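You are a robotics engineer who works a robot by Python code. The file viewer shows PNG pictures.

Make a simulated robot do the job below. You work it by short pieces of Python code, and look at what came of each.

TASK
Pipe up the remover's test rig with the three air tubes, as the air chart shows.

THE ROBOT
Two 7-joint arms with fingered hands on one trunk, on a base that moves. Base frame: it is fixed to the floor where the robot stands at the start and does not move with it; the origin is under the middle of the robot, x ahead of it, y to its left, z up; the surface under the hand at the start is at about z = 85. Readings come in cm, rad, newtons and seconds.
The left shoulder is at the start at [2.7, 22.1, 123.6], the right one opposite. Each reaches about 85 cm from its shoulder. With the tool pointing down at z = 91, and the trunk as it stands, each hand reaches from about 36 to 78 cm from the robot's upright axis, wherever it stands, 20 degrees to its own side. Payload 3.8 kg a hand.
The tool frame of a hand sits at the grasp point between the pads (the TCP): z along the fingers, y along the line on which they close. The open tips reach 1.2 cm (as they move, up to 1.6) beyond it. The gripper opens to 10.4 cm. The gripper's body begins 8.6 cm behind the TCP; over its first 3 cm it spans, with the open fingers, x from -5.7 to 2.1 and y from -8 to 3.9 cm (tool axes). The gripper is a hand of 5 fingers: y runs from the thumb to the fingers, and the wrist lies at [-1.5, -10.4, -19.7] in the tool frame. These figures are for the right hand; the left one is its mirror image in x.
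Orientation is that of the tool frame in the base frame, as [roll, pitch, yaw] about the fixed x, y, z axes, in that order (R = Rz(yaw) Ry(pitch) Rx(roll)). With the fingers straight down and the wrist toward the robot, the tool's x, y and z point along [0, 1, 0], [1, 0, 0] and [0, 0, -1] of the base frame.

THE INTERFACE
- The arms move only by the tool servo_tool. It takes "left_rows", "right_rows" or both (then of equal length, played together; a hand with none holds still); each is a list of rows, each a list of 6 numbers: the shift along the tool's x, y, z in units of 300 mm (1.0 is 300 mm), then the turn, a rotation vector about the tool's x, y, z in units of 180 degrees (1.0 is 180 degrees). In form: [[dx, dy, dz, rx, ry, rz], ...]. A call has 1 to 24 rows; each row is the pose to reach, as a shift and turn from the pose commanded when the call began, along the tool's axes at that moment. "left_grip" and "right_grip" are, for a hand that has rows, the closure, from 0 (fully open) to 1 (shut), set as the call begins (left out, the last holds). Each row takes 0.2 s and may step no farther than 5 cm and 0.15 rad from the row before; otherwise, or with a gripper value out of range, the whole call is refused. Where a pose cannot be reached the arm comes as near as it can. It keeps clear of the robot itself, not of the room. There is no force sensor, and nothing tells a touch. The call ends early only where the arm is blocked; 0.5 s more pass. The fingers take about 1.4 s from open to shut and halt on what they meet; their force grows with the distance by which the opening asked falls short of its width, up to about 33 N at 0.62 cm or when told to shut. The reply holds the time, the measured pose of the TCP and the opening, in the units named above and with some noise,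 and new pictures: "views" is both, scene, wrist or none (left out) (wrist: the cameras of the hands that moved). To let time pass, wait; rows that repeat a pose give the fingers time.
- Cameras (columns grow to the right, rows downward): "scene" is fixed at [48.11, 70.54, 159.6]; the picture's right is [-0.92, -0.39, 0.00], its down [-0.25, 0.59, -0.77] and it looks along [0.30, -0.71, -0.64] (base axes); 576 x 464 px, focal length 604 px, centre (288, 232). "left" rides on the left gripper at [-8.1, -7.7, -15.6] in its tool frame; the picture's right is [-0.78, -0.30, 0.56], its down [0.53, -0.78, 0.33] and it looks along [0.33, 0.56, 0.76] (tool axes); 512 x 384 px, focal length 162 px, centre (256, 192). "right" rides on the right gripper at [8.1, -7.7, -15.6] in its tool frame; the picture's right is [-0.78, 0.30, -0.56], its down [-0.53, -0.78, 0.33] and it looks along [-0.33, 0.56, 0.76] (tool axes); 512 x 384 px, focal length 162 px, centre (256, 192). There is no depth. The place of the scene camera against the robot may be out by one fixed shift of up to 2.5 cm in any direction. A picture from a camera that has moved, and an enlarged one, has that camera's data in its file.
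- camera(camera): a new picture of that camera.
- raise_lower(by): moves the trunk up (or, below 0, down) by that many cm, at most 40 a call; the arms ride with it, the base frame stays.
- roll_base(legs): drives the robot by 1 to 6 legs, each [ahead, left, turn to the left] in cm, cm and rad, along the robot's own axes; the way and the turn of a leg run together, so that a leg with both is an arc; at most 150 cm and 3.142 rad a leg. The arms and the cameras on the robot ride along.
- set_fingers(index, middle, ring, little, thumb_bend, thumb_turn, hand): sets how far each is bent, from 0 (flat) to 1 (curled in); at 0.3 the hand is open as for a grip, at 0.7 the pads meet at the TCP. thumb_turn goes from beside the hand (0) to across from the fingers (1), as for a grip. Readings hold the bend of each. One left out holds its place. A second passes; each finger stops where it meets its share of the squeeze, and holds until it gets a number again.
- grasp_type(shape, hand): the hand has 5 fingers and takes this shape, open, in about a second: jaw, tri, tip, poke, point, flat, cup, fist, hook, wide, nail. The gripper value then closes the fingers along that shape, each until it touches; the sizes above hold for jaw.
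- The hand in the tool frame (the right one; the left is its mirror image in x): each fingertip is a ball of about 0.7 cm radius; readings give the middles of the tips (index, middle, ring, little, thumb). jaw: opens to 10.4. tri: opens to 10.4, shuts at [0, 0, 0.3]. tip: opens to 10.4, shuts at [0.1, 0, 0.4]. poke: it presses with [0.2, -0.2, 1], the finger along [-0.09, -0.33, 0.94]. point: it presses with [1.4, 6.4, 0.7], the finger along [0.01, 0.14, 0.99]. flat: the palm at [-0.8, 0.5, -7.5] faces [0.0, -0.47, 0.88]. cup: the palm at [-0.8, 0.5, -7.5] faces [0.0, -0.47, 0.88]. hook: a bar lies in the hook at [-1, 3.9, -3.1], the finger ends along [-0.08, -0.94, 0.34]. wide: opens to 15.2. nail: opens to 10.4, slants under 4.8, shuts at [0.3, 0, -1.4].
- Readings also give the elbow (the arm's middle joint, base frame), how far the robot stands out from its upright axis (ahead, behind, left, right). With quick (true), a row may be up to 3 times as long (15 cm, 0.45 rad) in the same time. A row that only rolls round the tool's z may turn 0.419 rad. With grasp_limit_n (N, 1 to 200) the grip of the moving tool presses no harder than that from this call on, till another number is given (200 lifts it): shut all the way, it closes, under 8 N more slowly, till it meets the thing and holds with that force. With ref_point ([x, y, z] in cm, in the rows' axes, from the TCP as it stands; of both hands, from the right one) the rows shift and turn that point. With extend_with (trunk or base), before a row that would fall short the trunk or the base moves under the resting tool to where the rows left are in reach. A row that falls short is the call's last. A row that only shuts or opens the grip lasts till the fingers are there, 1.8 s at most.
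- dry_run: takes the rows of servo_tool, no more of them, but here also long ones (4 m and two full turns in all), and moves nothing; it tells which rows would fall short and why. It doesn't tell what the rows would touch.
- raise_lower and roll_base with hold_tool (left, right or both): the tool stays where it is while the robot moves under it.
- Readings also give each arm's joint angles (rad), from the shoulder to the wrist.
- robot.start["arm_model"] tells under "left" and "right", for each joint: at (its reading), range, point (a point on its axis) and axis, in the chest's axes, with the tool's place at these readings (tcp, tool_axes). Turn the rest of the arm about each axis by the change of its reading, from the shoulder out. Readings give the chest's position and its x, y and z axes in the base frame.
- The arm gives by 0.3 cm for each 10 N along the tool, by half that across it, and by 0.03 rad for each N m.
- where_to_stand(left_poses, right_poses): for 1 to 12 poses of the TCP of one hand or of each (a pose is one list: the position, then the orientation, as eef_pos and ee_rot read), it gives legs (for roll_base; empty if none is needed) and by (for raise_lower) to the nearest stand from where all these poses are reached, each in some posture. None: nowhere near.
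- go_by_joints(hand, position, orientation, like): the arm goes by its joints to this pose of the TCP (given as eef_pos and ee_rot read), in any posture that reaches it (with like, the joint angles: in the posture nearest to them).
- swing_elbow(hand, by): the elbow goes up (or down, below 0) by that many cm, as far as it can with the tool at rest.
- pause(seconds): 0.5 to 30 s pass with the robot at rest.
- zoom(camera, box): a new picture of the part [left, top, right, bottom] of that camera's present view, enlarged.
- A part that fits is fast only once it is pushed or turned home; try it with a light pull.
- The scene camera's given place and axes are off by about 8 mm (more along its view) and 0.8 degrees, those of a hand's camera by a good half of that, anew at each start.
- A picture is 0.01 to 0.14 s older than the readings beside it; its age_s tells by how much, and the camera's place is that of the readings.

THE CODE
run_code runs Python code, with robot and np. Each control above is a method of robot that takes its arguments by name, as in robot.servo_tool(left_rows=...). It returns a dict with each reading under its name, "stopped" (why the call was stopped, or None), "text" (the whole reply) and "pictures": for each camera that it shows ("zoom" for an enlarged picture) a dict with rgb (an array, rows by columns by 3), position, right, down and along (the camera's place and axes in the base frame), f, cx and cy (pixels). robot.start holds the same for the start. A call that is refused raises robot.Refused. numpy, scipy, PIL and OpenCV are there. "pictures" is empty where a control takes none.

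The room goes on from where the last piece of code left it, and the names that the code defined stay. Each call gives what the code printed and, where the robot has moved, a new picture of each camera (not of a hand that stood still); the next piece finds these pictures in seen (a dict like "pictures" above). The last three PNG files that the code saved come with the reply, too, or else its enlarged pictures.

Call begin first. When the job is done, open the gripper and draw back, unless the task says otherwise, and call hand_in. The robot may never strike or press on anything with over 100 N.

Request:
begin()

```text
The code runs in /workdir/runs/start0.
time: 0.0
left_eef_pos: [43.24, 16.45, 115.45]
left_ee_rot: [-3.141, 0.0, 1.572]
left_grip_width: 10.39
left_shape: jaw
left_bend: [0.3, 0.3, 0.3, 0.3, 0.3, 0.97]
left_fingertips: [[-0.64, 5.75, 0.23], [1.11, 5.88, 0.36], [2.76, 5.98, -0.02], [4.34, 5.63, -1.86], [0.09, -5.84, 0.19]]
left_joint angles: [1.066, 0.754, -0.562, 2.241, 0.918, -1.972, 0.915]
left_elbow: [23.16, 41.28, 113.59]
right_eef_pos: [50.09, -27.47, 117.32]
right_ee_rot: [3.142, 0.001, 1.571]
right_grip_width: 10.37
right_shape: jaw
right_bend: [0.3, 0.3, 0.3, 0.3, 0.3, 0.97]
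right_fingertips: [[0.5, 5.75, 0.34], [-1.09, 5.85, 0.44], [-2.8, 5.87, -0.05], [-4.33, 5.74, -1.93], [0.02, -5.89, 0.11]]
right_joint angles: [0.925, 0.586, -0.148, 1.944, 0.675, -2.009, 0.356]
right_elbow: [23.12, -37.78, 110.09]
trunk travel left (down, up): [-31.0, 14.7]
robot x, y, heading: [0.07, 0.02, 0.003]
stands out: [57.7, 31.6, 48.5, 45.3]
chest position: [-1.29, -0.06, 123.89]
chest axes: [[0.9983, 0.0, -0.0584], [0.0, 1.0, 0.0], [0.0584, 0.0, 0.9983]]
at 0 s; pictures: scene, right, left
```

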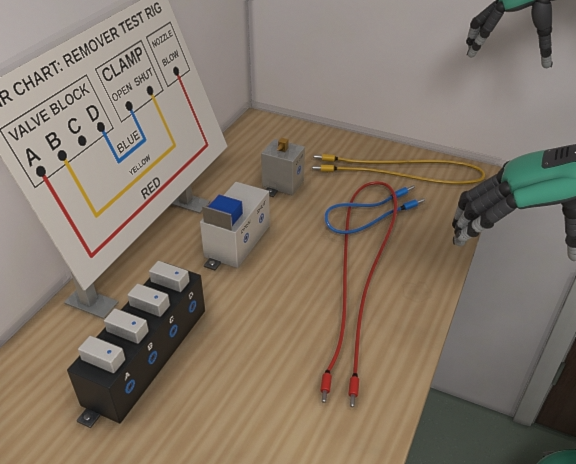

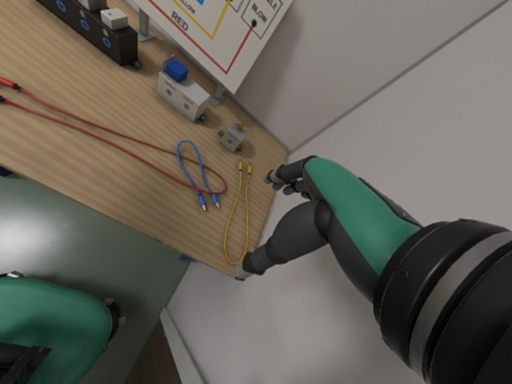

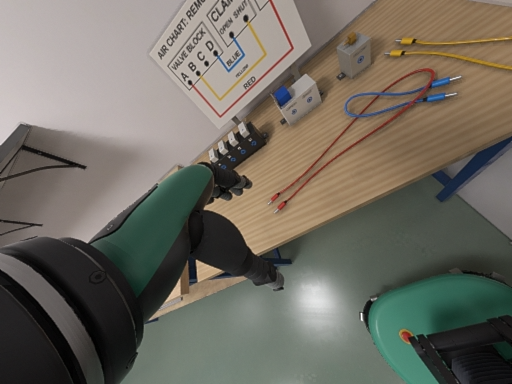

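```python
import numpy as np, json, pickle
from PIL import Image
print(robot.start.keys())
print(robot.start["arm_model"])
S0=robot.start["pictures"]
for k,v in S0.items():
    print(k,{a:b for a,b in v.items() if a!='rgb'})
z1=robot.zoom(camera="scene",box=[0,0,240,290])
z2=robot.zoom(camera="scene",box=[60,250,230,430])
z3=robot.zoom(camera="scene",box=[190,125,350,275])
print(z3['text'])
```

```text
dict_keys(['stopped', 'text', 'time', 'left_eef_pos', 'left_ee_rot', 'left_grip_width', 'left_shape', 'left_bend', 'left_fingertips', 'left_joint angles', 'left_elbow', 'right_eef_pos', 'right_ee_rot', 'right_grip_width', 'right_shape', 'right_bend', 'right_fingertips', 'right_joint angles', 'right_elbow', 'trunk travel left (down, up)', 'robot x, y, heading', 'stands out', 'chest position', 'chest axes', 'pictures', 'arm_model'])
{'left': {'at': [1.06657, 0.75433, -0.56165, 2.2403, 0.91735, -1.97222, 0.91473], 'range': [[-1.15192, 2.96706], [-0.40143, 2.56563], [-2.56563, 2.56563], [0.03491, 2.51327], [-2.86234, 2.86234], [-2.00713, 2.00713], [-3.00197, 3.00197]], 'point': [[3.97, 15.21, 0.02], [3.97, 22.11, 0.02], [9.56, 28.11, -3.06], [24.76, 40.96, -8.58], [29.41, 34.18, -1.42], [33.31, 17.92, 13.33], [36.88, 17.92, 9.14]], 'axis': [[0.0, -1.0, 0.0], [0.4829, 0.0, 0.8757], [-0.6381, -0.6848, 0.3519], [0.2503, -0.6167, -0.7463], [-0.175, 0.7294, -0.6614], [-0.6039, -0.6101, -0.513], [-0.6474, 0.0, 0.7621]], 'slides': [False, False, False, False, False, False, False], 'tcp': [44.89, 16.42, -5.75], 'tool_axes': [[-0.0001, 1.0, -0.0001], [0.9983, 0.0001, 0.0584], [0.0584, -0.0001, -0.9983]]}, 'right': {'at': [0.9252, 0.58643, -0.14835, 1.9436, 0.67562, -2.0087, 0.35692], 'range': [[-1.15192, 2.96706], [-0.40143, 2.56563], [-2.56563, 2.56563], [0.03491, 2.51327], [-2.86234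, 2.86234], [-2.00713, 2.00713], [-3.00197, 3.00197]], 'point': [[3.97, -15.21, 0.02], [3.97, -22.11, 0.02], [9.8, -26.96, -4.36], [25.36, -37.9, -12.41], [31.81, -35.98, -3.84], [40.12, -28.92, 15.62], [43.68, -28.92, 11.43]], 'axis': [[0.0, -1.0, 0.0], [-0.6015, 0.0, -0.7989], [0.6654, -0.5534, -0.501], [-0.3483, -0.8238, 0.4473], [0.3725, 0.3163, 0.8725], [0.2662, -0.937, 0.226], [0.6472, 0.0, -0.7623]], 'slides': [False, False, False, False, False, False, False], 'tcp': [51.69, -27.42, -3.47], 'tool_axes': [[0.0001, 1.0, 0.0001], [0.9983, -0.0001, 0.0581], [0.0581, 0.0001, -0.9983]]}}
scene {'position': array([ 48.11,  70.54, 159.6 ]), 'right': array([-0.9212, -0.3891,  0.    ]), 'down': array([-0.248 ,  0.5873, -0.7704]), 'along': array([ 0.2997, -0.7097, -0.6376]), 'f': 603.8, 'cx': 288.0, 'cy': 232.0, 'age_s': 0.03}
right {'position': array([ 42.29, -19.31, 132.81]), 'right': array([ 0.2959, -0.7756,  0.5574]), 'down': array([-0.7773, -0.5348, -0.3314]), 'along': array([ 0.5552, -0.3352, -0.7612]), 'f': 162.1, 'cx': 256.0, 'cy': 192.0, 'age_s': 0.033}
left {'position': array([ 35.39,   8.25, 131.06]), 'right': array([-0.2967, -0.7755, -0.5574]), 'down': array([-0.776 ,  0.5359, -0.3324]), 'along': array([ 0.5565,  0.3339, -0.7608]), 'f': 162.1, 'cx': 256.0, 'cy': 192.0, 'age_s': 0.03}
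3.09 times; it has an f, cx and cy of its own
at 0 s; pictures: 002_zoom.png, 003_zoom.png, 004_zoom.png
```

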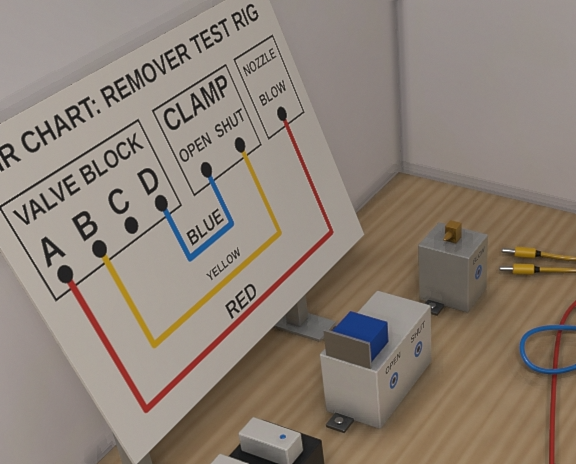

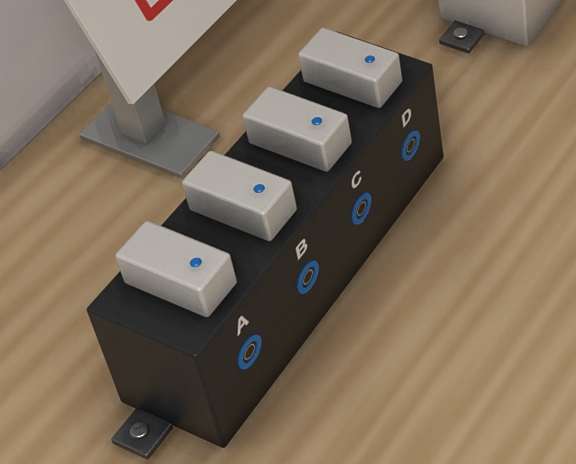

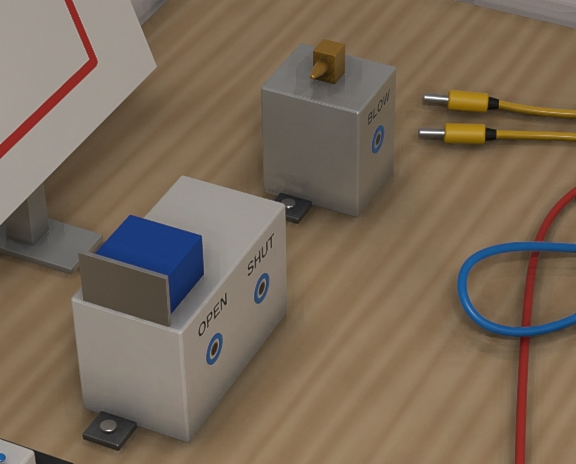

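```python
z4=robot.zoom(camera="scene",box=[295,345,385,420])
z5=robot.zoom(camera="scene",box=[305,140,445,250])
z6=robot.zoom(camera="scene",box=[300,120,500,280])
for z in (z1,z2,z3,z4,z5,z6): print({a:b for a,b in z['pictures']['zoom'].items() if a!='rgb'})
```

```text
{'position': array([ 48.11,  70.54, 159.6 ]), 'right': array([-0.9212, -0.3891,  0.    ]), 'down': array([-0.248 ,  0.5873, -0.7704]), 'along': array([ 0.2997, -0.7097, -0.6376]), 'f': 966.0, 'cx': 460.8, 'cy': 371.2, 'age_s': 0.03}
{'position': array([ 48.11,  70.54, 159.6 ]), 'right': array([-0.9212, -0.3891,  0.    ]), 'down': array([-0.248 ,  0.5873, -0.7704]), 'along': array([ 0.2997, -0.7097, -0.6376]), 'f': 1556.4, 'cx': 656.6, 'cy': -46.4, 'age_s': 0.03}
{'position': array([ 48.11,  70.54, 159.6 ]), 'right': array([-0.9212, -0.3891,  0.    ]), 'down': array([-0.248 ,  0.5873, -0.7704]), 'along': array([ 0.2997, -0.7097, -0.6376]), 'f': 1867.7, 'cx': 343.7, 'cy': 331.0, 'age_s': 0.03}
{'position': array([ 48.11,  70.54, 159.6 ]), 'right': array([-0.9212, -0.3891,  0.    ]), 'down': array([-0.248 ,  0.5873, -0.7704]), 'along': array([ 0.2997, -0.7097, -0.6376]), 'f': 3735.3, 'cx': -33.7, 'cy': -699.1, 'age_s': 0.03}
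{'position': array([ 48.11,  70.54, 159.6 ]), 'right': array([-0.9212, -0.3891,  0.    ]), 'down': array([-0.248 ,  0.5873, -0.7704]), 'along': array([ 0.2997, -0.7097, -0.6376]), 'f': 2484.1, 'cx': -69.9, 'cy': 384.2, 'age_s': 0.03}
{'position': array([ 48.11,  70.54, 159.6 ]), 'right': array([-0.9212, -0.3891,  0.    ]), 'down': array([-0.248 ,  0.5873, -0.7704]), 'along': array([ 0.2997, -0.7097, -0.6376]), 'f': 1738.9, 'cx': -34.6, 'cy': 324.2, 'age_s': 0.03}
at 0 s; pictures: 005_zoom.png, 006_zoom.png, 007_zoom.png
```

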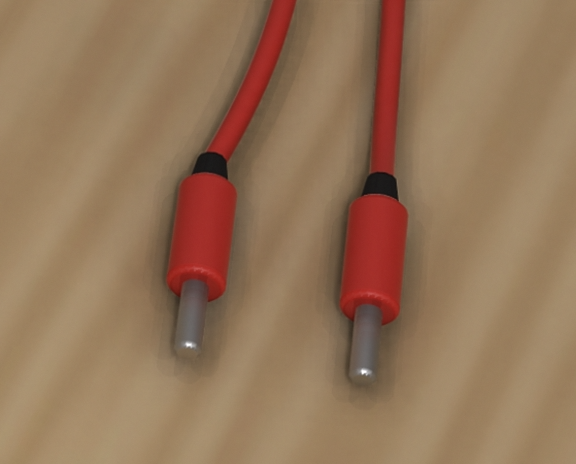

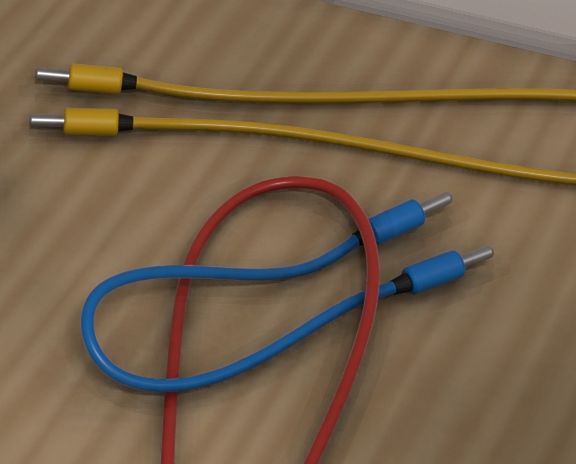

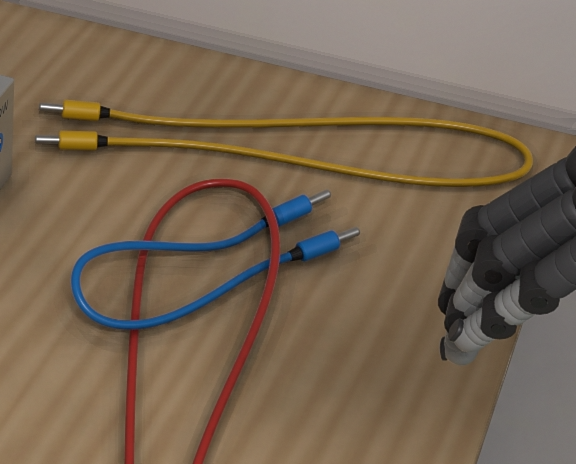

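```python
from scipy.spatial.transform import Rotation as Rot
np.set_printoptions(precision=3,suppress=True,linewidth=150)
def ray(c,u,v):
    d=np.array(c['along'])+np.array(c['right'])*(u-c['cx'])/c['f']+np.array(c['down'])*(v-c['cy'])/c['f']
    return np.array(c['position'],float),d/np.linalg.norm(d)
def onz(c,u,v,z):
    p,d=ray(c,u,v); return p+d*(z-p[2])/d[2]
def proj(c,P):
    q=np.array(P)-c['position']; z=q@c['along']
    return np.array([c['cx']+c['f']*(q@c['right'])/z, c['cy']+c['f']*(q@c['down'])/z])
def tri(obs):
    A=np.zeros((3,3));b=np.zeros(3);rs=[]
    for c,u,v in obs:
        p,d=ray(c,u,v);M=np.eye(3)-np.outer(d,d);A+=M;b+=M@p;rs.append((p,M))
    X=np.linalg.solve(A,b)
    return X,[round(float(np.linalg.norm(M@(X-p))),2) for p,M in rs]
Z=lambda z:z['pictures']['zoom']
for n,(z,u,v) in dict(r1tip=(z4,188,350),r1f=(z4,195,285),r1b=(z4,209,178),r2tip=(z4,362,378),r2f=(z4,368,308),r2b=(z4,379,200),
   y1tip=(z5,36,76),y1f=(z5,71,77),y1b=(z5,123,81),y2tip=(z5,30,122),y2f=(z5,65,122),y2b=(z5,119,122),
   b1tip=(z5,452,198),b1f=(z5,421,210),b1b=(z5,373,230),b2tip=(z5,493,251),b2f=(z5,461,263),b2b=(z5,410,281)).items():
    print(n,onz(Z(z),u,v,85.65))
for n,(z,u,v) in dict(vb_bl=(z2,224,448),vb_br=(z2,443,157),cl_l=(z3,189,440),cl_r=(z3,286,315),nz_l=(z3,357,215),nz_r=(z3,394,172)).items():
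    print(n,onz(Z(z),u,v,85))
print('table edge',onz(S0['scene'],405,463,85),onz(S0['scene'],478,250,85),onz(S0['scene'],252,108,85),onz(S0['scene'],500,165,85))
zl=robot.zoom(camera="left",box=[190,20,390,180])
zr=robot.zoom(camera="right",box=[30,0,280,200])
```

```text
r1tip [63.296 21.368 85.65 ]
r1f [63.766 19.62  85.65 ]
r1b [64.518 16.595 85.65 ]
r2tip [59.343 20.517 85.65 ]
r2f [59.812 18.646 85.65 ]
r2b [60.53  15.612 85.65 ]
y1tip [ 87.839 -38.492  85.65 ]
y1f [ 86.033 -39.145  85.65 ]
y1b [ 83.269 -39.874  85.65 ]
y2tip [ 86.506 -34.125  85.65 ]
y2f [ 84.78  -34.854  85.65 ]
y2b [ 82.118 -35.979  85.65 ]
b1tip [ 64.019 -36.009  85.65 ]
b1f [ 65.223 -34.355  85.65 ]
b1b [ 67.025 -31.716  85.65 ]
b2tip [ 61.039 -32.315  85.65 ]
b2f [ 62.274 -30.709  85.65 ]
b2b [ 64.233 -28.281  85.65 ]
vb_bl [88.437 35.453 85.   ]
vb_br [87.893 11.979 85.   ]
cl_l [87.623  0.242 85.   ]
cl_r [ 87.158 -12.538  85.   ]
nz_l [ 87.139 -24.197  85.   ]
nz_r [ 86.714 -29.904  85.   ]
table edge [50.216 25.699 85.   ] [ 48.384 -21.459  85.   ] [111.221 -55.059  85.   ] [ 48.62  -52.617  85.   ]
at 0 s; pictures: 008_zoom.png, 009_zoom.png
```

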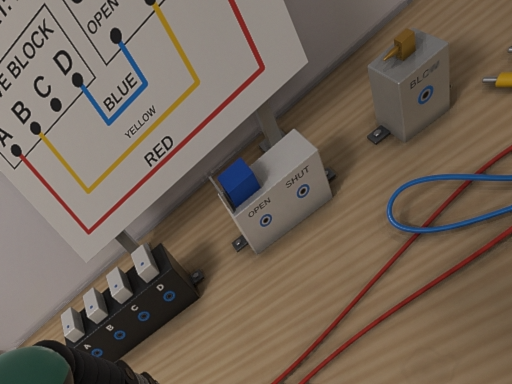

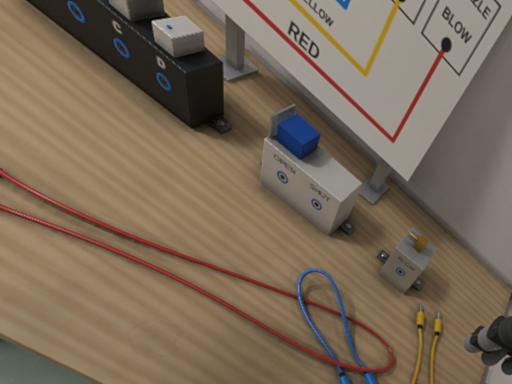

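```python
L=Z(zl);R=Z(zr)
print('B',tri([(Z(z2),308,277),(L,120,335),(R,76,11)]))
print('C',tri([(Z(z2),361,208),(L,144,316),(R,122,48)]))
print('D',tri([(Z(z2),411,145),(L,169,296),(R,164,81)]))
print('A',tri([(Z(z2),250,352),(L,97,353)]))
print('OPEN',tri([(Z(z3),214,348),(L,265,220),(R,282,177)]))
print('SHUT',tri([(Z(z3),261,288),(L,303,191),(R,316,204)]))
print('BLOW',tri([(Z(z3),377,139),(L,426,95),(R,401,272)]))
print('LR only', tri([(L,169,296),(R,164,81)]),tri([(L,265,220),(R,282,177)]),tri([(L,426,95),(R,401,272)]))
print('vb corner',tri([(Z(z2),443,157),(L,200,295),(R,192,127)]))
print('cl corner',tri([(Z(z3),286,315),(L,333,198),(R,330,233)]))
print('nz corner',tri([(Z(z3),357,215),(L,403,140),(R,380,273)]))
print('y2 tip',tri([(Z(z5),30,122),(L,484,80),(R,420,305)]))
```

```text
B (array([85.517, 29.071, 91.477]), [1.45, 1.57, 0.48])
C (array([85.421, 23.774, 91.45 ]), [1.5, 1.58, 0.47])
D (array([85.26 , 18.506, 91.514]), [1.49, 1.6, 0.45])
A (array([85.097, 34.615, 92.238]), [1.43, 1.43])
OPEN (array([84.821,  0.963, 91.453]), [1.65, 1.55, 0.39])
SHUT (array([84.677, -4.959, 91.398]), [1.68, 1.57, 0.28])
BLOW (array([ 84.371, -21.884,  91.219]), [1.78, 1.66, 0.2])
LR only (array([87.767, 20.387, 88.414]), [0.36, 0.36]) (array([86.758,  1.714, 88.721]), [0.33, 0.33]) (array([ 86.067, -22.185,  88.58 ]), [0.5, 0.5])
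vb corner (array([85.433, 15.092, 87.319]), [1.31, 1.36, 0.29])
cl corner (array([84.829, -8.304, 87.086]), [1.46, 1.77, 0.34])
nz corner (array([ 84.59 , -18.865,  87.357]), [1.6, 1.65, 0.28])
y2 tip (array([ 83.875, -28.471,  87.722]), [1.79, 1.66, 0.15])
at 0 s; pictures: none, as the robot has not moved
```

```python
from scipy.optimize import least_squares
AM=robot.start['arm_model']
def fk_chest(h,q):
    m=AM[h];Rm=np.eye(3);t=np.zeros(3);pts=[]
    for i in range(7):
        a=np.array(m['axis'][i]);a=a/np.linalg.norm(a);p=np.array(m['point'][i])
        pts.append(Rm@p+t)
        Ri=Rot.from_rotvec(a*(q[i]-m['at'][i])).as_matrix()
        t=Rm@(p-Ri@p)+t;Rm=Rm@Ri
    T=np.array(m['tool_axes']).T
    return Rm@np.array(m['tcp'])+t,Rm@T,np.array(pts)
st=robot.start
CP=np.array(st['chest position']);CA=np.array(st['chest axes']).T
for h in('left','right'):
    p,Rm,pts=fk_chest(h,st[h+'_joint angles']);print(CP+CA@p,(CA@Rm).round(3),(CA@pts.T).T+CP)
def Rdown(yaw):  # yaw of tool x (deg)
    return Rot.from_euler('xyz',[np.pi,0,np.radians(yaw)]).as_matrix()
def eul(Rm): return Rot.from_matrix(Rm).as_euler('xyz').tolist()
def pose(p,Rm): return [float(x) for x in p]+eul(Rm)
for nm,p in dict(A=[85,36,88.5],D=[85,20,88.5],OPEN=[84,2,88.5],BLOW=[84,-22,88.5]).items():
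    print(nm,'R',robot.where_to_stand(right_poses=[pose(p,Rdown(0)),pose(np.array(p)+[-6,0,6],Rdown(0))])['text'])
    print(nm,'L',robot.where_to_stand(left_poses=[pose(p,Rdown(180)),pose(np.array(p)+[-6,0,6],Rdown(180))])['text'])
for uv in [(362,312),(400,287),(465,271),(380,360)]:
    print(onz(S0['left'],*uv,20),onz(S0['left'],*uv,30))
print(onz(S0['left'],440,198,0),onz(S0['left'],290,262,0))
```

```text
[ 43.158  16.321 115.497] [[ 0.001  1.    -0.001]
 [ 1.    -0.001 -0.   ]
 [-0.    -0.001 -1.   ]] [[  2.674  15.15  123.678]
 [  2.674  22.05  123.678]
 [  8.075  28.048 120.273]
 [ 22.927  40.892 113.863]
 [ 27.983  34.106 120.736]
 [ 32.728  17.839 135.228]
 [ 36.044  17.833 130.835]]
[ 50.104 -27.481 117.409] [[-0.  1. -0.]
 [ 1.  0. -0.]
 [-0. -0. -1.]] [[  2.674 -15.27  123.678]
 [  2.674 -22.17  123.678]
 [  8.239 -27.017 118.963]
 [ 23.304 -37.95  110.012]
 [ 30.241 -36.031 118.194]
 [ 39.664 -28.975 137.141]
 [ 42.975 -28.976 132.751]]
A R legs: [[30.0, 37.5, 0.0], [0.0, 0.0, 0.262]]
by: -20.0
A L legs: [[30.0, 0.0, 0.0]]
by: -10.0
D R legs: [[30.0, 30.0, 0.0]]
by: -20.0
D L legs: [[30.0, 0.0, 0.0]]
by: -10.0
OPEN R legs: [[30.0, 22.5, 0.0]]
by: -10.0
OPEN L legs: [[30.0, -15.0, 0.0]]
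by: -10.0
BLOW R legs: [[30.0, 0.0, 0.0]]
by: -10.0
BLOW L legs: [[30.0, -15.0, 0.0], [0.0, 0.0, -0.524]]
by: -10.0
[18.223 26.351 20.   ] [19.769 24.721 30.   ]
[23.     5.116 20.   ] [24.115  5.398 30.   ]
[ 21.572 -19.138  20.   ] [ 22.816 -16.672  30.   ]
[ 0.97  29.718 20.   ] [ 4.069 27.785 30.   ]
[ 53.196 -40.838   0.   ] [55.816 59.924  0.   ]
at 0 s; pictures: scene
```

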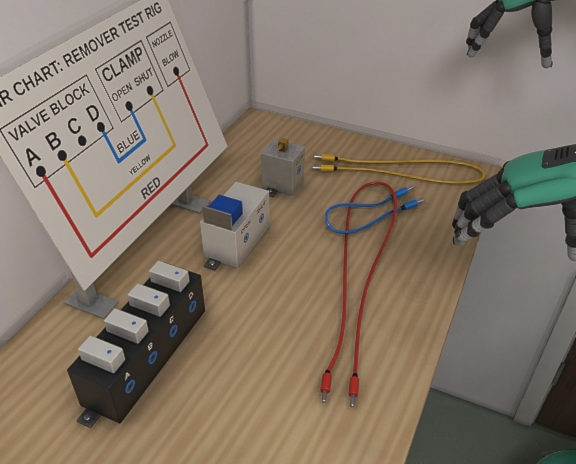

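```python
ST=dict(robot.start)
def upd(r):
    for k,v in r.items():
        if k not in('pictures','text'): ST[k]=v
    if r.get('stopped'): print('STOPPED',r['stopped'])
    return r
def grip(h,g,n=1,lim=None,views=None):
    kw={h+'_rows':[[0]*6]*n,h+'_grip':float(g)}
    if lim: kw['grasp_limit_n']=lim
    if views: kw['views']=views
    return upd(robot.servo_tool(**kw))
for sh in ['tri','tip','nail']:
    r=upd(robot.grasp_type(shape=sh,hand='left'))
    print(sh,r['left_grip_width'],r['left_bend'],r['left_fingertips'])
    for g in (0.5,0.7,0.85,1.0):
        r=grip('left',g)
        print(' ',g,r['left_grip_width'],r['left_bend'],r['left_fingertips'])
    grip('left',0)
r=upd(robot.grasp_type(shape='tri',hand='left'))
r=grip('left',0.85)
print(r['text'])
z=robot.zoom(camera='scene',box=[420,120,576,280])
z=robot.zoom(camera='left',box=[150,140,330,300])
```

```text
tri 10.25 [0.31, 0.3, 0.92, 0.92, 0.3, 0.97] [[-0.78, 5.81, 0.28], [0.93, 5.84, 0.44], [2.59, -0.83, -5.05], [3.61, -0.92, -5.55], [0.09, -5.84, 0.19]]
  0.5 5.07 [0.5, 0.5, 0.95, 0.96, 0.5, 1.0] [[-0.82, 3.32, 0.37], [0.91, 3.22, 0.41], [2.48, -0.72, -5.56], [3.62, -0.8, -6.15], [0.03, -3.28, 0.36]]
  0.7 3.03 [0.58, 0.58, 0.95, 0.96, 0.58, 1.0] [[-0.88, 2.22, 0.36], [0.86, 2.25, 0.38], [2.48, -0.72, -5.56], [3.68, -0.75, -6.03], [-0.05, -2.27, 0.28]]
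  0.85 1.36 [0.66, 0.65, 0.95, 0.96, 0.65, 1.0] [[-0.86, 1.23, 0.46], [0.86, 1.39, 0.29], [2.4, -0.68, -5.54], [3.61, -0.88, -6.19], [-0.05, -1.27, 0.31]]
  1.0 0.04 [0.71, 0.72, 0.96, 0.97, 0.7, 1.0] [[-0.76, 0.33, 0.42], [1.04, 0.12, 0.21], [2.52, -0.72, -5.72], [3.63, -0.74, -6.3], [-0.04, -0.19, 0.22]]
tip 9.65 [0.31, 0.9, 0.95, 0.96, 0.34, 0.97] [[-0.05, 5.72, 0.29], [0.9, -0.38, -4.24], [2.57, -0.7, -5.57], [3.6, -0.82, -6.14], [0.01, -5.89, 0.19]]
  0.5 5.06 [0.5, 0.93, 0.95, 0.96, 0.51, 1.0] [[-0.02, 3.35, 0.43], [0.79, -0.34, -4.7], [2.52, -0.67, -5.47], [3.66, -0.79, -6.18], [-0.05, -3.32, 0.3]]
  0.7 3.04 [0.58, 0.93, 0.95, 0.96, 0.59, 1.0] [[-0.13, 2.22, 0.41], [0.79, -0.34, -4.7], [2.52, -0.67, -5.47], [3.58, -0.75, -6.23], [-0.01, -2.27, 0.24]]
  0.85 1.64 [0.64, 0.93, 0.95, 0.96, 0.63, 1.0] [[-0.04, 1.43, 0.37], [0.79, -0.34, -4.7], [2.52, -0.67, -5.47], [3.69, -0.78, -6.15], [0.0, -1.57, 0.34]]
  1.0 0.01 [0.71, 0.95, 0.97, 0.98, 0.7, 1.0] [[-0.34, 0.32, 0.34], [0.9, -0.38, -4.94], [2.48, -0.72, -5.84], [3.46, -0.82, -6.51], [0.4, -0.28, 0.06]]
nail 9.7 [0.3, 0.93, 0.95, 0.96, 0.35, 0.97] [[0.01, 5.79, 0.18], [0.93, -0.31, -4.67], [2.51, -0.63, -5.5], [3.58, -0.8, -6.2], [0.01, -5.92, 0.06]]
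  0.5 2.83 [0.71, 0.95, 0.97, 0.98, 0.41, 1.0] [[-0.23, 1.81, -0.98], [0.85, -0.37, -4.98], [2.49, -0.72, -5.83], [3.64, -0.79, -6.37], [-0.04, -2.1, -1.26]]
  0.7 3.3 [0.7, 0.93, 0.95, 0.96, 0.47, 1.0] [[-0.18, 2.27, -1.3], [0.9, -0.38, -4.56], [2.52, -0.75, -5.62], [3.58, -0.77, -6.14], [-0.17, -2.27, -1.53]]
  0.85 1.63 [0.73, 0.93, 0.95, 0.96, 0.5, 1.0] [[-0.28, 1.55, -1.28], [0.9, -0.38, -4.56], [2.52, -0.75, -5.62], [3.58, -0.77, -6.14], [-0.34, -1.65, -1.5]]
  1.0 0.02 [0.76, 0.93, 0.95, 0.96, 0.5, 1.0] [[-0.44, 0.51, -1.27], [0.9, -0.38, -4.56], [2.52, -0.75, -5.62], [3.58, -0.77, -6.14], [-0.16, -0.81, -1.54]]
time: 38.7
left_eef_pos: [43.24, 16.45, 115.45]
left_ee_rot: [-3.141, 0.0, 1.572]
left_grip_width: 1.58
left_shape: tri
left_bend: [0.64, 0.64, 0.95, 0.96, 0.64, 1.0]
left_fingertips: [[-0.88, 1.44, 0.47], [0.82, 1.61, 0.48], [2.51, -0.63, -5.43], [3.6, -0.8, -6.14], [0.08, -1.5, 0.33]]
left_joint angles: [1.066, 0.754, -0.562, 2.241, 0.918, -1.972, 0.915]
left_elbow: [23.16, 41.28, 113.59]
right_eef_pos: [50.09, -27.47, 117.32]
right_ee_rot: [3.142, 0.001, 1.571]
right_grip_width: 10.37
right_shape: jaw
right_bend: [0.3, 0.3, 0.3, 0.3, 0.3, 0.97]
right_fingertips: [[0.5, 5.75, 0.34], [-1.09, 5.85, 0.44], [-2.8, 5.87, -0.05], [-4.33, 5.74, -1.93], [0.02, -5.89, 0.11]]
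right_joint angles: [0.925, 0.586, -0.148, 1.944, 0.675, -2.009, 0.356]
right_elbow: [23.12, -37.78, 110.09]
left joints allow a turn about the tool's z of: [3.665, -2.269]
trunk travel left (down, up): [-31.0, 14.7]
robot x, y, heading: [0.07, 0.02, 0.003]
stands out: [57.7, 31.6, 48.5, 45.3]
chest position: [-1.29, -0.06, 123.89]
chest axes: [[0.9983, 0.0, -0.0583], [0.0, 1.0, 0.0], [0.0583, 0.0, 0.9983]]
at 39 s; pictures: scene, left, 039_zoom.png, 040_zoom.png
```

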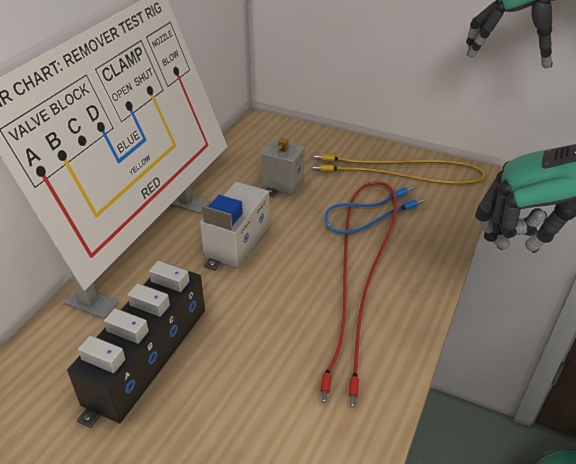

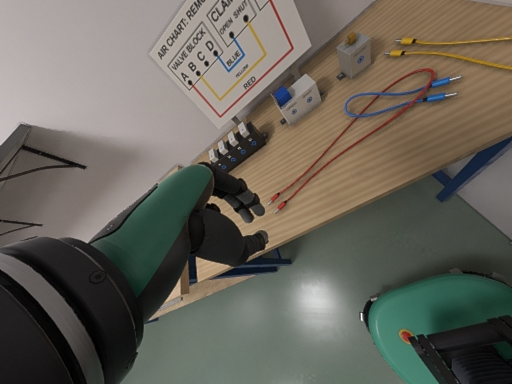

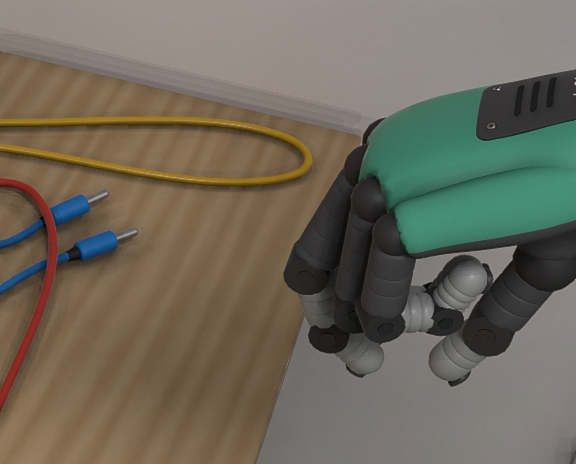

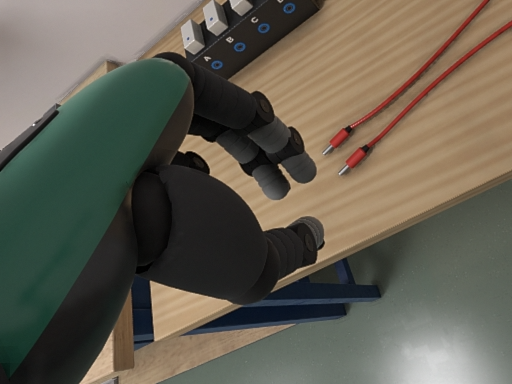

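```python
import time
def _prep(h):
    m=AM[h];ax=np.array(m['axis']);ax/=np.linalg.norm(ax,axis=1)[:,None]
    return ax,np.array(m['point']),np.array(m['at']),np.array(m['range']),np.array(m['tcp']),np.array(m['tool_axes']).T
PM={h:_prep(h) for h in AM}
def rod(a,t):
    K=np.array([[0,-a[2],a[1]],[a[2],0,-a[0]],[-a[1],a[0],0]]);return np.eye(3)+np.sin(t)*K+(1-np.cos(t))*K@K
def fkj(h,q):
    ax,pt,at,rg,tcp,T=PM[h];Rm=np.eye(3);t=np.zeros(3);P=np.zeros((7,3));A=np.zeros((7,3))
    for i in range(7):
        P[i]=Rm@pt[i]+t;A[i]=Rm@ax[i];Ri=rod(ax[i],q[i]-at[i]);t=Rm@(pt[i]-Ri@pt[i])+t;Rm=Rm@Ri
    p=Rm@tcp+t
    J=np.vstack([np.cross(A,p-P).T,A.T*30])
    return p,Rm@T,P,J
def ik(h,p,Rm,q0,it=60):
    rg=PM[h][3];q=np.array(q0,float);mid=rg.mean(1);hw=(rg[:,1]-rg[:,0])/2
    for k in range(it):
        pp,RR,P,J=fkj(h,q)
        e=np.r_[p-pp,30*Rot.from_matrix(Rm@RR.T).as_rotvec()]
        Jp=J.T@np.linalg.inv(J@J.T+1.0*np.eye(6))
        dq=Jp@e
        if k<it-10: dq+=(np.eye(7)-Jp@J)@(-0.3*((q-mid)/hw)**5)
        dq*=min(1,0.4/np.abs(dq).max()) if np.abs(dq).max()>0 else 1
        q=np.clip(q+dq,rg[:,0],rg[:,1])
    return q,np.linalg.norm(e),np.minimum(q-rg[:,0],rg[:,1]-q).min(),P
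def ikb(h,p,Rm,cp,ca,q0=None,it=60):
    q,e,m,P=ik(h,ca.T@(np.array(p)-cp),ca.T@Rm,AM[h]['at'] if q0 is None else q0,it)
    return q,e,m,(ca@P.T).T+cp
t0=time.time()
for dz in (0,-10):
  print('dz',dz,' right hand, pin along +x; rows: x ahead of axis; cols y')
  ys=[20,10,0,-10,-20,-30,-40,-50]
  print('   ',ys)
  for x in (40,48,55,62,68):
    row=[]
    for y in ys:
        q,e,m,P=ikb('right',[x,y,88.5],Rdown(0),CP+[0,0,dz],CA,it=40)
        row.append('%5.2f'%m if e<0.3 else '  -  ')
    print(x,' '.join(row))
print(time.time()-t0)
```

```text
dz 0  right hand, pin along +x; rows: x ahead of axis; cols y
    [20, 10, 0, -10, -20, -30, -40, -50]
40   -     -     -     -    0.03  0.13  0.18  0.18
48   -     -     -     -    0.06  0.15  0.20  0.25
55   -     -     -    0.00  0.08  0.16  0.24  0.36
62   -     -     -     -    0.25  0.28  0.41  0.16
68   -     -     -     -     -     -     -     -  
dz -10  right hand, pin along +x; rows: x ahead of axis; cols y
    [20, 10, 0, -10, -20, -30, -40, -50]
40   -     -     -     -     -    0.02  0.10  0.10
48   -     -     -     -     -    0.06  0.14  0.01
55   -     -     -     -    0.00  0.09  0.11  0.16
62   -     -     -    0.09  0.02  0.09  0.20  0.39
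68   -     -     -     -     -     -     -     -  
1.2942743301391602
at 39 s; pictures: none, as the robot has not moved
```

```python
def Rplug(h,heading=0,roll=0,pitch=0):
    # pin along heading; roll>0 swings wrist towards the arm's own side; pitch>0 leans the hand back from the pin
    s=1 if h=='right' else -1
    R0=Rdown(0 if h=='right' else 180)
    return Rot.from_euler('z',heading,degrees=True).as_matrix()@Rot.from_euler('x',s*roll,degrees=True).as_matrix()@Rot.from_euler('y',-pitch,degrees=True).as_matrix()@R0
print(Rplug('right',0,30,0)@np.array([-1.5,-10.4,-19.7]),Rplug('right',0,0,30)@np.array([-1.5,-10.4,-19.7]))
for roll,pitch,dz in ((0,0,8),(25,0,0),(25,0,8),(45,0,0),(0,20,0),(25,20,0)):
  print('roll',roll,'pitch',pitch,'dz',dz)
  ys=[20,10,0,-10,-20,-30,-40,-50]
  print('  ',' '.join('%5d'%y for y in ys))
  for x in (40,48,55,62,68):
    row=[]
    for y in ys:
        q,e,m,P=ikb('right',[x,y,88.5],Rplug('right',0,roll,pitch),CP+[0,0,dz],CA,it=50)
        row.append('%5.2f'%m if e<0.3 else '  -  ')
    print(x,' '.join(row))
for y in (-10,-30,-45):
    print(ikb('right',[55,y,88.5],Rplug('right'),CP,CA))
```

```text
[-1.5   -0.843 22.261] [-11.149  10.4    16.311]
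roll 0 pitch 0 dz 8
      20    10     0   -10   -20   -30   -40   -50
40   -     -     -    0.05  0.15  0.25  0.33  0.40
48   -     -    0.05  0.07  0.17  0.27  0.35  0.45
55   -     -     -    0.20  0.22  0.31  0.41  0.57
62   -     -     -     -     -    0.16   -     -  
68   -     -     -     -     -     -     -     -  
roll 25 pitch 0 dz 0
      20    10     0   -10   -20   -30   -40   -50
40  0.04   -     -     -    0.17  0.31  0.44  0.53
48   -    0.16  0.00   -    0.13  0.25  0.34  0.39
55   -     -    0.19  0.10  0.12  0.19  0.27  0.38
62   -     -     -    0.32  0.28  0.32  0.46   -  
68   -     -     -     -     -     -     -     -  
roll 25 pitch 0 dz 8
      20    10     0   -10   -20   -30   -40   -50
40   -    0.09  0.03  0.04  0.07  0.24  0.40  0.48
48   -    0.18  0.16  0.12  0.15  0.24  0.35  0.45
55   -     -    0.31  0.27  0.27  0.32  0.42  0.55
62   -     -     -     -    0.46  0.39   -     -  
68   -     -     -     -     -     -     -     -  
roll 45 pitch 0 dz 0
      20    10     0   -10   -20   -30   -40   -50
40  0.22  0.16  0.19  0.34  0.47  0.57  0.62  0.57
48  0.18  0.32  0.29  0.36  0.44  0.48  0.48  0.42
55   -    0.34  0.37  0.36  0.39  0.40  0.38   -  
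62   -     -    0.32  0.42  0.38  0.41   -     -  
68   -     -     -     -     -     -     -     -  
roll 0 pitch 20 dz 0
      20    10     0   -10   -20   -30   -40   -50
40   -     -    0.00  0.12  0.23  0.33  0.35  0.49
48   -     -    0.04  0.14  0.24  0.34  0.43  0.53
55   -     -    0.11  0.17  0.27  0.37  0.47  0.59
62   -     -     -    0.25  0.34  0.44  0.55  0.70
68   -     -     -     -    0.34  0.48  0.60  0.28
roll 25 pitch 20 dz 0
      20    10     0   -10   -20   -30   -40   -50
40   -    0.04  0.10  0.13  0.15  0.19  0.37  0.49
48   -    0.11  0.12  0.14  0.17  0.22  0.35  0.48
55   -    0.13  0.21  0.21  0.24  0.29  0.38  0.50
62   -     -    0.27  0.34  0.36  0.41  0.50  0.65
68   -     -     -    0.34  0.48  0.59  0.55   -  
(array([ 0.838, -0.21 , -0.455,  0.961, -0.443, -2.007,  1.876]), np.float64(2.951244274097718e-14), np.float64(0.0005460337069052024), array([[  2.674, -15.27 , 123.678],
       [  2.674, -22.17 , 123.678],
       [  8.701, -20.349, 117.59 ],
       [ 24.45 , -14.808, 105.43 ],
       [ 34.214, -10.087, 104.377],
       [ 53.5  ,   0.44 , 108.231],
       [ 53.502,  -2.869, 103.84 ]]))
(array([ 0.65 , -0.119,  0.069,  1.288, -0.808, -1.791,  1.359]), np.float64(1.894807819018993e-14), np.float64(0.21589128036863392), array([[  2.674, -15.27 , 123.678],
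       [  2.674, -22.17 , 123.678],
       [  7.534, -21.132, 116.467],
       [ 21.326, -18.892, 101.256],
       [ 32.218, -18.841, 101.586],
       [ 53.5  , -19.56 , 108.23 ],
       [ 53.502, -22.869, 103.84 ]]))
(array([ 0.686,  0.169,  0.158,  1.2  , -0.589, -1.664,  1.236]), np.float64(1.0162875227260325e-14), np.float64(0.3427303921160667), array([[  2.674, -15.27 , 123.678],
       [  2.674, -22.17 , 123.678],
       [  7.751, -23.643, 116.696],
       [ 21.91 , -27.523, 102.167],
       [ 32.526, -29.979, 102.172],
       [ 53.5  , -34.559, 108.23 ],
       [ 53.502, -37.869, 103.84 ]]))
at 39 s; pictures: none, as the robot has not moved
```

```python
def cur(h): return np.array(ST[h+'_eef_pos'],float),Rot.from_euler('xyz',ST[h+'_ee_rot']).as_matrix()
def mkrows(p0,R0,way,step,rstep):
    out=[];pa,Ra=p0,R0
    for p,Rm in way:
        p=np.array(p,float);rv=Rot.from_matrix(Ra.T@Rm).as_rotvec()
        n=max(1,int(np.ceil(max(np.linalg.norm(p-pa)/step,np.linalg.norm(rv)/rstep))))
        for i in range(1,n+1):
            out.append((pa+(p-pa)*i/n,Ra@Rot.from_rotvec(rv*i/n).as_matrix()))
        pa,Ra=p,Rm
    return out
def rel(p0,R0,ps): return [list(map(float,np.r_[R0.T@(p-p0)/30,Rot.from_matrix(R0.T@Rm).as_rotvec()/np.pi])) for p,Rm in ps]
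def path(h,way,step=3.0,rstep=0.12,g=None,**kw):
    p0,R0=cur(h);ps=mkrows(p0,R0,way,step,rstep)
    while ps:
        ch,ps=ps[:24],ps[24:]
        a={h+'_rows':rel(p0,R0,ch)};a.update(kw)
        if g is not None: a[h+'_grip']=float(g)
        r=upd(robot.servo_tool(**a))
        p0,R0=ch[-1]
        pm,Rm=cur(h);err=np.linalg.norm(pm-p0);er=np.linalg.norm(Rot.from_matrix(Rm.T@R0).as_rotvec())
        if r.get('stopped') or err>1.0 or er>0.08:
            print('path off',err,er,r['text'].split('\n')[0]);raise RuntimeError('path fell short: '+r['text'])
    return r
def move(h,p=None,Rm=None,d=None,**kw):
    p0,R0=cur(h)
    if p is None: p=p0+(np.array(d) if d is not None else 0)
    return path(h,[(p,R0 if Rm is None else Rm)],**kw)
def dry(h,way):
    p0,R0=cur(h);ps=mkrows(p0,R0,way,40,1.0)
    return robot.dry_run(**{h+'_rows':rel(p0,R0,ps)})['text']
def show(*hs):
    for h in hs or ('left','right'):
        print(h,ST[h+'_eef_pos'],ST[h+'_ee_rot'],'w',ST[h+'_grip_width'],'q',ST[h+'_joint angles'],'elb',ST[h+'_elbow'])
    print('base',ST['robot x, y, heading'],'out',ST['stands out'],'chest',ST['chest position'],'t',ST['time'])
upd(robot.grasp_type(shape='tri',hand='right'));grip('right',0.7)
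r=upd(robot.roll_base(legs=[[22,0,0]]))
print(r['text'])
```

```text
time: 44.3
left_eef_pos: [65.19, 16.47, 115.48]
left_ee_rot: [-3.139, 0.0, 1.572]
left_grip_width: 1.64
left_shape: tri
left_bend: [0.64, 0.64, 0.95, 0.96, 0.64, 1.0]
left_fingertips: [[-0.88, 1.44, 0.47], [0.82, 1.61, 0.48], [2.51, -0.63, -5.43], [3.6, -0.8, -6.14], [0.08, -1.5, 0.33]]
left_joint angles: [1.066, 0.754, -0.562, 2.241, 0.918, -1.972, 0.915]
left_elbow: [44.85, 41.01, 113.75]
right_eef_pos: [72.25, -27.38, 117.28]
right_ee_rot: [-3.14, 0.001, 1.571]
right_grip_width: 3.01
right_shape: tri
right_bend: [0.58, 0.58, 0.95, 0.96, 0.58, 1.0]
right_fingertips: [[0.89, 2.18, 0.36], [-0.96, 2.26, 0.41], [-2.4, -0.61, -5.54], [-3.63, -0.79, -6.12], [-0.06, -2.33, 0.34]]
right_joint angles: [0.925, 0.586, -0.148, 1.944, 0.675, -2.009, 0.358]
right_elbow: [45.18, -37.9, 110.18]
trunk travel left (down, up): [-31.0, 14.7]
robot x, y, heading: [22.04, 0.05, -0.002]
stands out: [56.2, 35.5, 48.6, 45.3]
chest position: [20.76, 0.08, 124.0]
chest axes: [[0.9983, 0.0, -0.059], [0.0, 1.0, 0.0], [0.059, 0.0, 0.9983]]
at 44 s; pictures: scene, right, left
```

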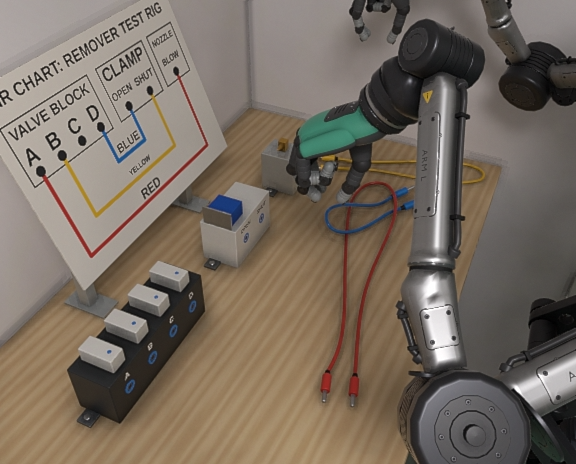

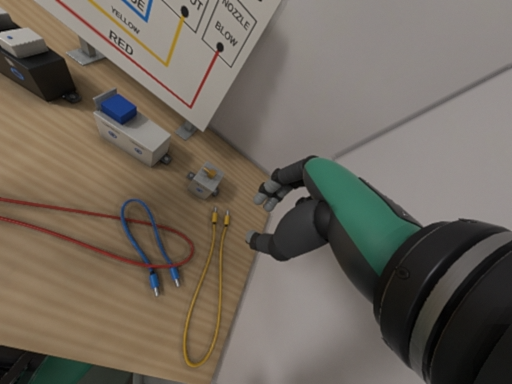

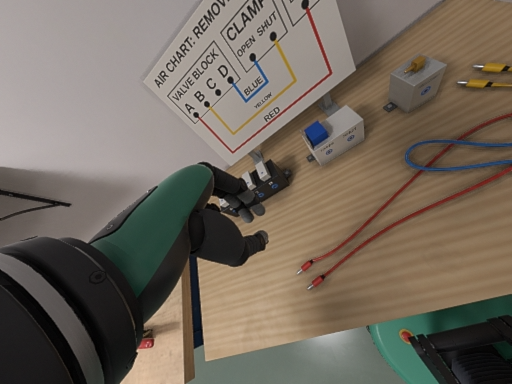

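```python
import cv2
from scipy import ndimage as ndi
MOUNT={'left':dict(p=np.array([-8.1,-7.7,-15.6])),'right':dict(p=np.array([8.1,-7.7,-15.6]))}
def camfull(cam):
    return robot.camera(camera=cam)['pictures'][cam]
def zoomat(cam,uv,k=6):
    W,H=(576,464) if cam=='scene' else (512,384)
    w,hh=W/k,H/k
    l=min(max(uv[0]-w/2,0),W-w);t=min(max(uv[1]-hh/2,0),H-hh)
    return robot.zoom(camera=cam,box=[int(l),int(t),int(l)+int(np.ceil(w)),int(t)+int(np.ceil(hh))])['pictures']['zoom']
def sheet(ims,name,cols=3,size=None):
    ims=[np.asarray(i) for i in ims]
    if size: ims=[cv2.resize(i,size,interpolation=cv2.INTER_CUBIC) for i in ims]
    h=max(i.shape[0] for i in ims);w=max(i.shape[1] for i in ims);rows=(len(ims)+cols-1)//cols
    S=np.zeros((rows*h,min(cols,len(ims))*w,3),np.uint8)
    for n,i in enumerate(ims): S[n//cols*h:n//cols*h+i.shape[0],n%cols*w:n%cols*w+i.shape[1]]=i
    Image.fromarray(S).save(name)
PORT=dict(A=[87.7,35.9,88.5],B=[87.7,30.7,88.5],C=[87.7,25.5,88.5],D=[87.7,20.3,88.5],OPEN=[86.9,1.7,88.6],SHUT=[86.8,-4.4,88.6],BLOW=[86.2,-22.1,88.6])
PORT={k:np.array(v) for k,v in PORT.items()}
r=move('left',[64,34,98],Rdown(90))
show('left')
c=camfull('left')
ims=[]
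for k in PORT:
    uv=proj(c,PORT[k]);print(k,uv)
    z=zoomat('left',uv);ims.append(z['rgb'])
print({a:b for a,b in z.items() if a!='rgb'})
sheet(ims[:6],'s.png')
```

```text
left [64.08, 34.03, 98.02] [-3.141, 0.0, 1.572] w 1.64 q [0.403, 1.709, -0.592, 2.241, 1.025, -0.812, 0.871] elb [26.43, 51.5, 126.69]
base [22.02, 0.05, -0.002] out [56.1, 35.5, 58.3, 45.3] chest [20.63, 0.0, 123.81] t 46.6
A [243.377 148.325]
B [259.963 134.525]
C [278.128 119.411]
D [298.109 102.787]
OPEN [393.016  27.095]
SHUT [433.939  -6.166]
BLOW [ 605.306 -143.312]
{'position': array([ 56.26,  25.95, 113.55]), 'right': array([-0.296, -0.776, -0.556]), 'down': array([-0.776,  0.535, -0.333]), 'along': array([ 0.556,  0.333, -0.761]), 'f': 964.8, 'cx': -1012.1, 'cy': 1143.1, 'age_s': 0.037}
at 47 s; pictures: scene, left, s.png
```

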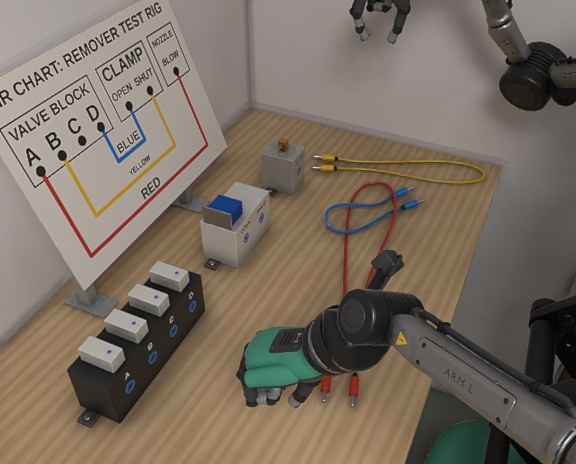

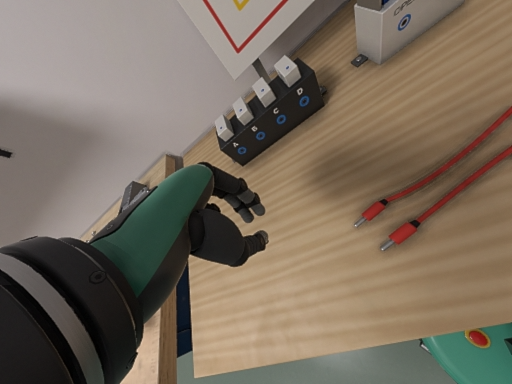

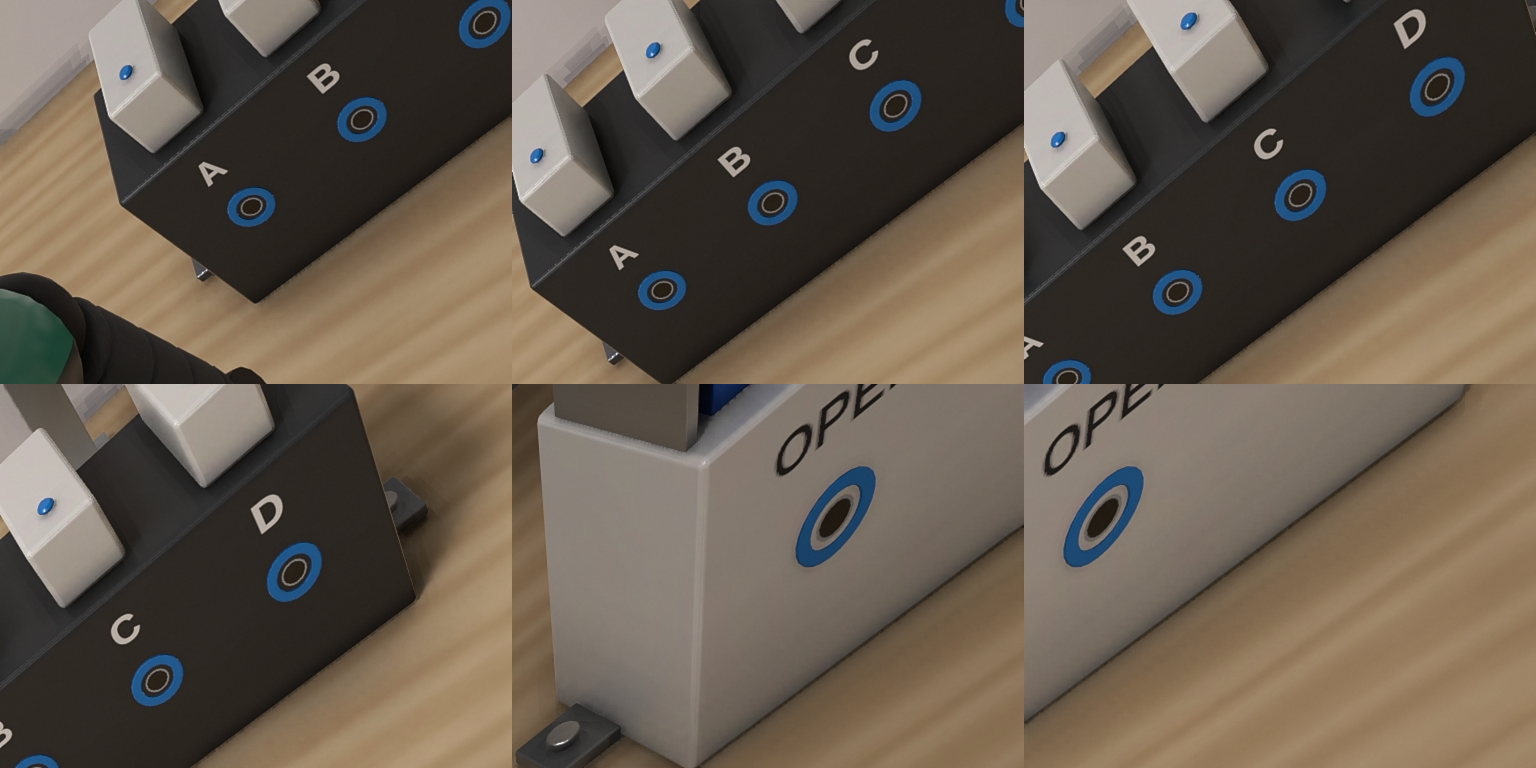

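```python
def rings(rgb):
    a=cv2.GaussianBlur(rgb,(0,0),0.8).astype(float)
    s=(a[...,2]-a[...,0])/(a[...,2]+a[...,0]+20)
    m=s>0.17
    lab,n=ndi.label(m);out=[]
    for i in range(1,n+1):
        c=lab==i;A=c.sum()
        if A<60: continue
        if c[0].any() or c[-1].any() or c[:,0].any() or c[:,-1].any(): continue
        f=ndi.binary_fill_holes(c);F=f.sum()
        if not(0.12<(F-A)/F<0.55): continue
        yy,xx=np.nonzero(f);cov=np.cov(xx,yy);ea=4*np.pi*np.sqrt(np.linalg.det(cov))
        if abs(ea/F-1)>0.02: continue
        out.append((xx.mean()+0.5,yy.mean()+0.5,F))
    return out
OBS=[];VIEWS=[]
def survey(cam,names=None,tol=16):
    c=camfull(cam);W,H=(576,464) if cam=='scene' else (512,384)
    vid=len(VIEWS);VIEWS.append(dict(cam=cam,c={a:b for a,b in c.items() if a!='rgb'},tool=None if cam=='scene' else cur(cam),base=list(ST['robot x, y, heading'])))
    got=[]
    for k in names or PORT:
        if (PORT[k]-c['position'])@c['along']<3: continue
        uv=PROJ(c,cam,PORT[k])
        if not(4<uv[0]<W-4 and 4<uv[1]<H-4): continue
        z=zoomat(cam,uv);best=None
        for u,v,F in rings(z['rgb']):
            n=np.array([(u-z['cx'])/z['f'],(v-z['cy'])/z['f']]);full=n*c['f']+[c['cx'],c['cy']]
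            d=np.linalg.norm(full-uv)
            if d<tol and (best is None or d<best[0]): best=(d,n,full)
        if best: OBS.append((vid,k,best[1]));got.append((k,(best[2]-uv).round(1).tolist()))
    print(cam,vid,got)
PROJ=lambda c,cam,P: proj(c,P)
survey('left')
for p,yaw in (([66,20,98],90),([68,8,98],90),([68,-4,100],80),([70,20,96],120),([72,34,95],110)):
    move('left',p,Rdown(yaw));survey('left')
show('left')
```

```text
left 0 [('A', [-1.2, 2.1]), ('B', [0.8, 1.2]), ('C', [3.3, 0.0]), ('D', [6.3, -1.5]), ('OPEN', [11.3, -4.9])]
left 1 [('C', [-0.2, 3.1]), ('D', [2.0, 2.2]), ('OPEN', [5.3, 0.2]), ('SHUT', [8.0, -1.1])]
left 2 [('OPEN', [2.2, 3.2]), ('SHUT', [4.1, 2.6]), ('BLOW', [8.7, 0.7])]
left 3 [('SHUT', [0.9, 4.6]), ('BLOW', [2.7, 3.5])]
left 4 [('A', [-4.8, 4.3]), ('B', [-3.5, 4.9]), ('C', [-1.6, 5.6]), ('D', [1.2, 6.2]), ('OPEN', [11.1, 6.8])]
left 5 [('A', [-1.7, 4.9]), ('B', [1.5, 4.8]), ('C', [6.2, 4.4]), ('D', [13.3, 3.4])]
left [71.87, 34.01, 95.1] [-3.138, -0.003, 1.926] w 1.64 q [0.503, 1.124, -0.527, 1.976, 0.658, -1.316, 0.983] elb [33.14, 47.7, 111.89]
base [22.02, 0.05, -0.002] out [56.1, 35.5, 55.6, 45.2] chest [20.74, 0.09, 123.75] t 54.9
at 55 s; pictures: scene, left, 098_zoom.png, 099_zoom.png, 100_zoom.png
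```

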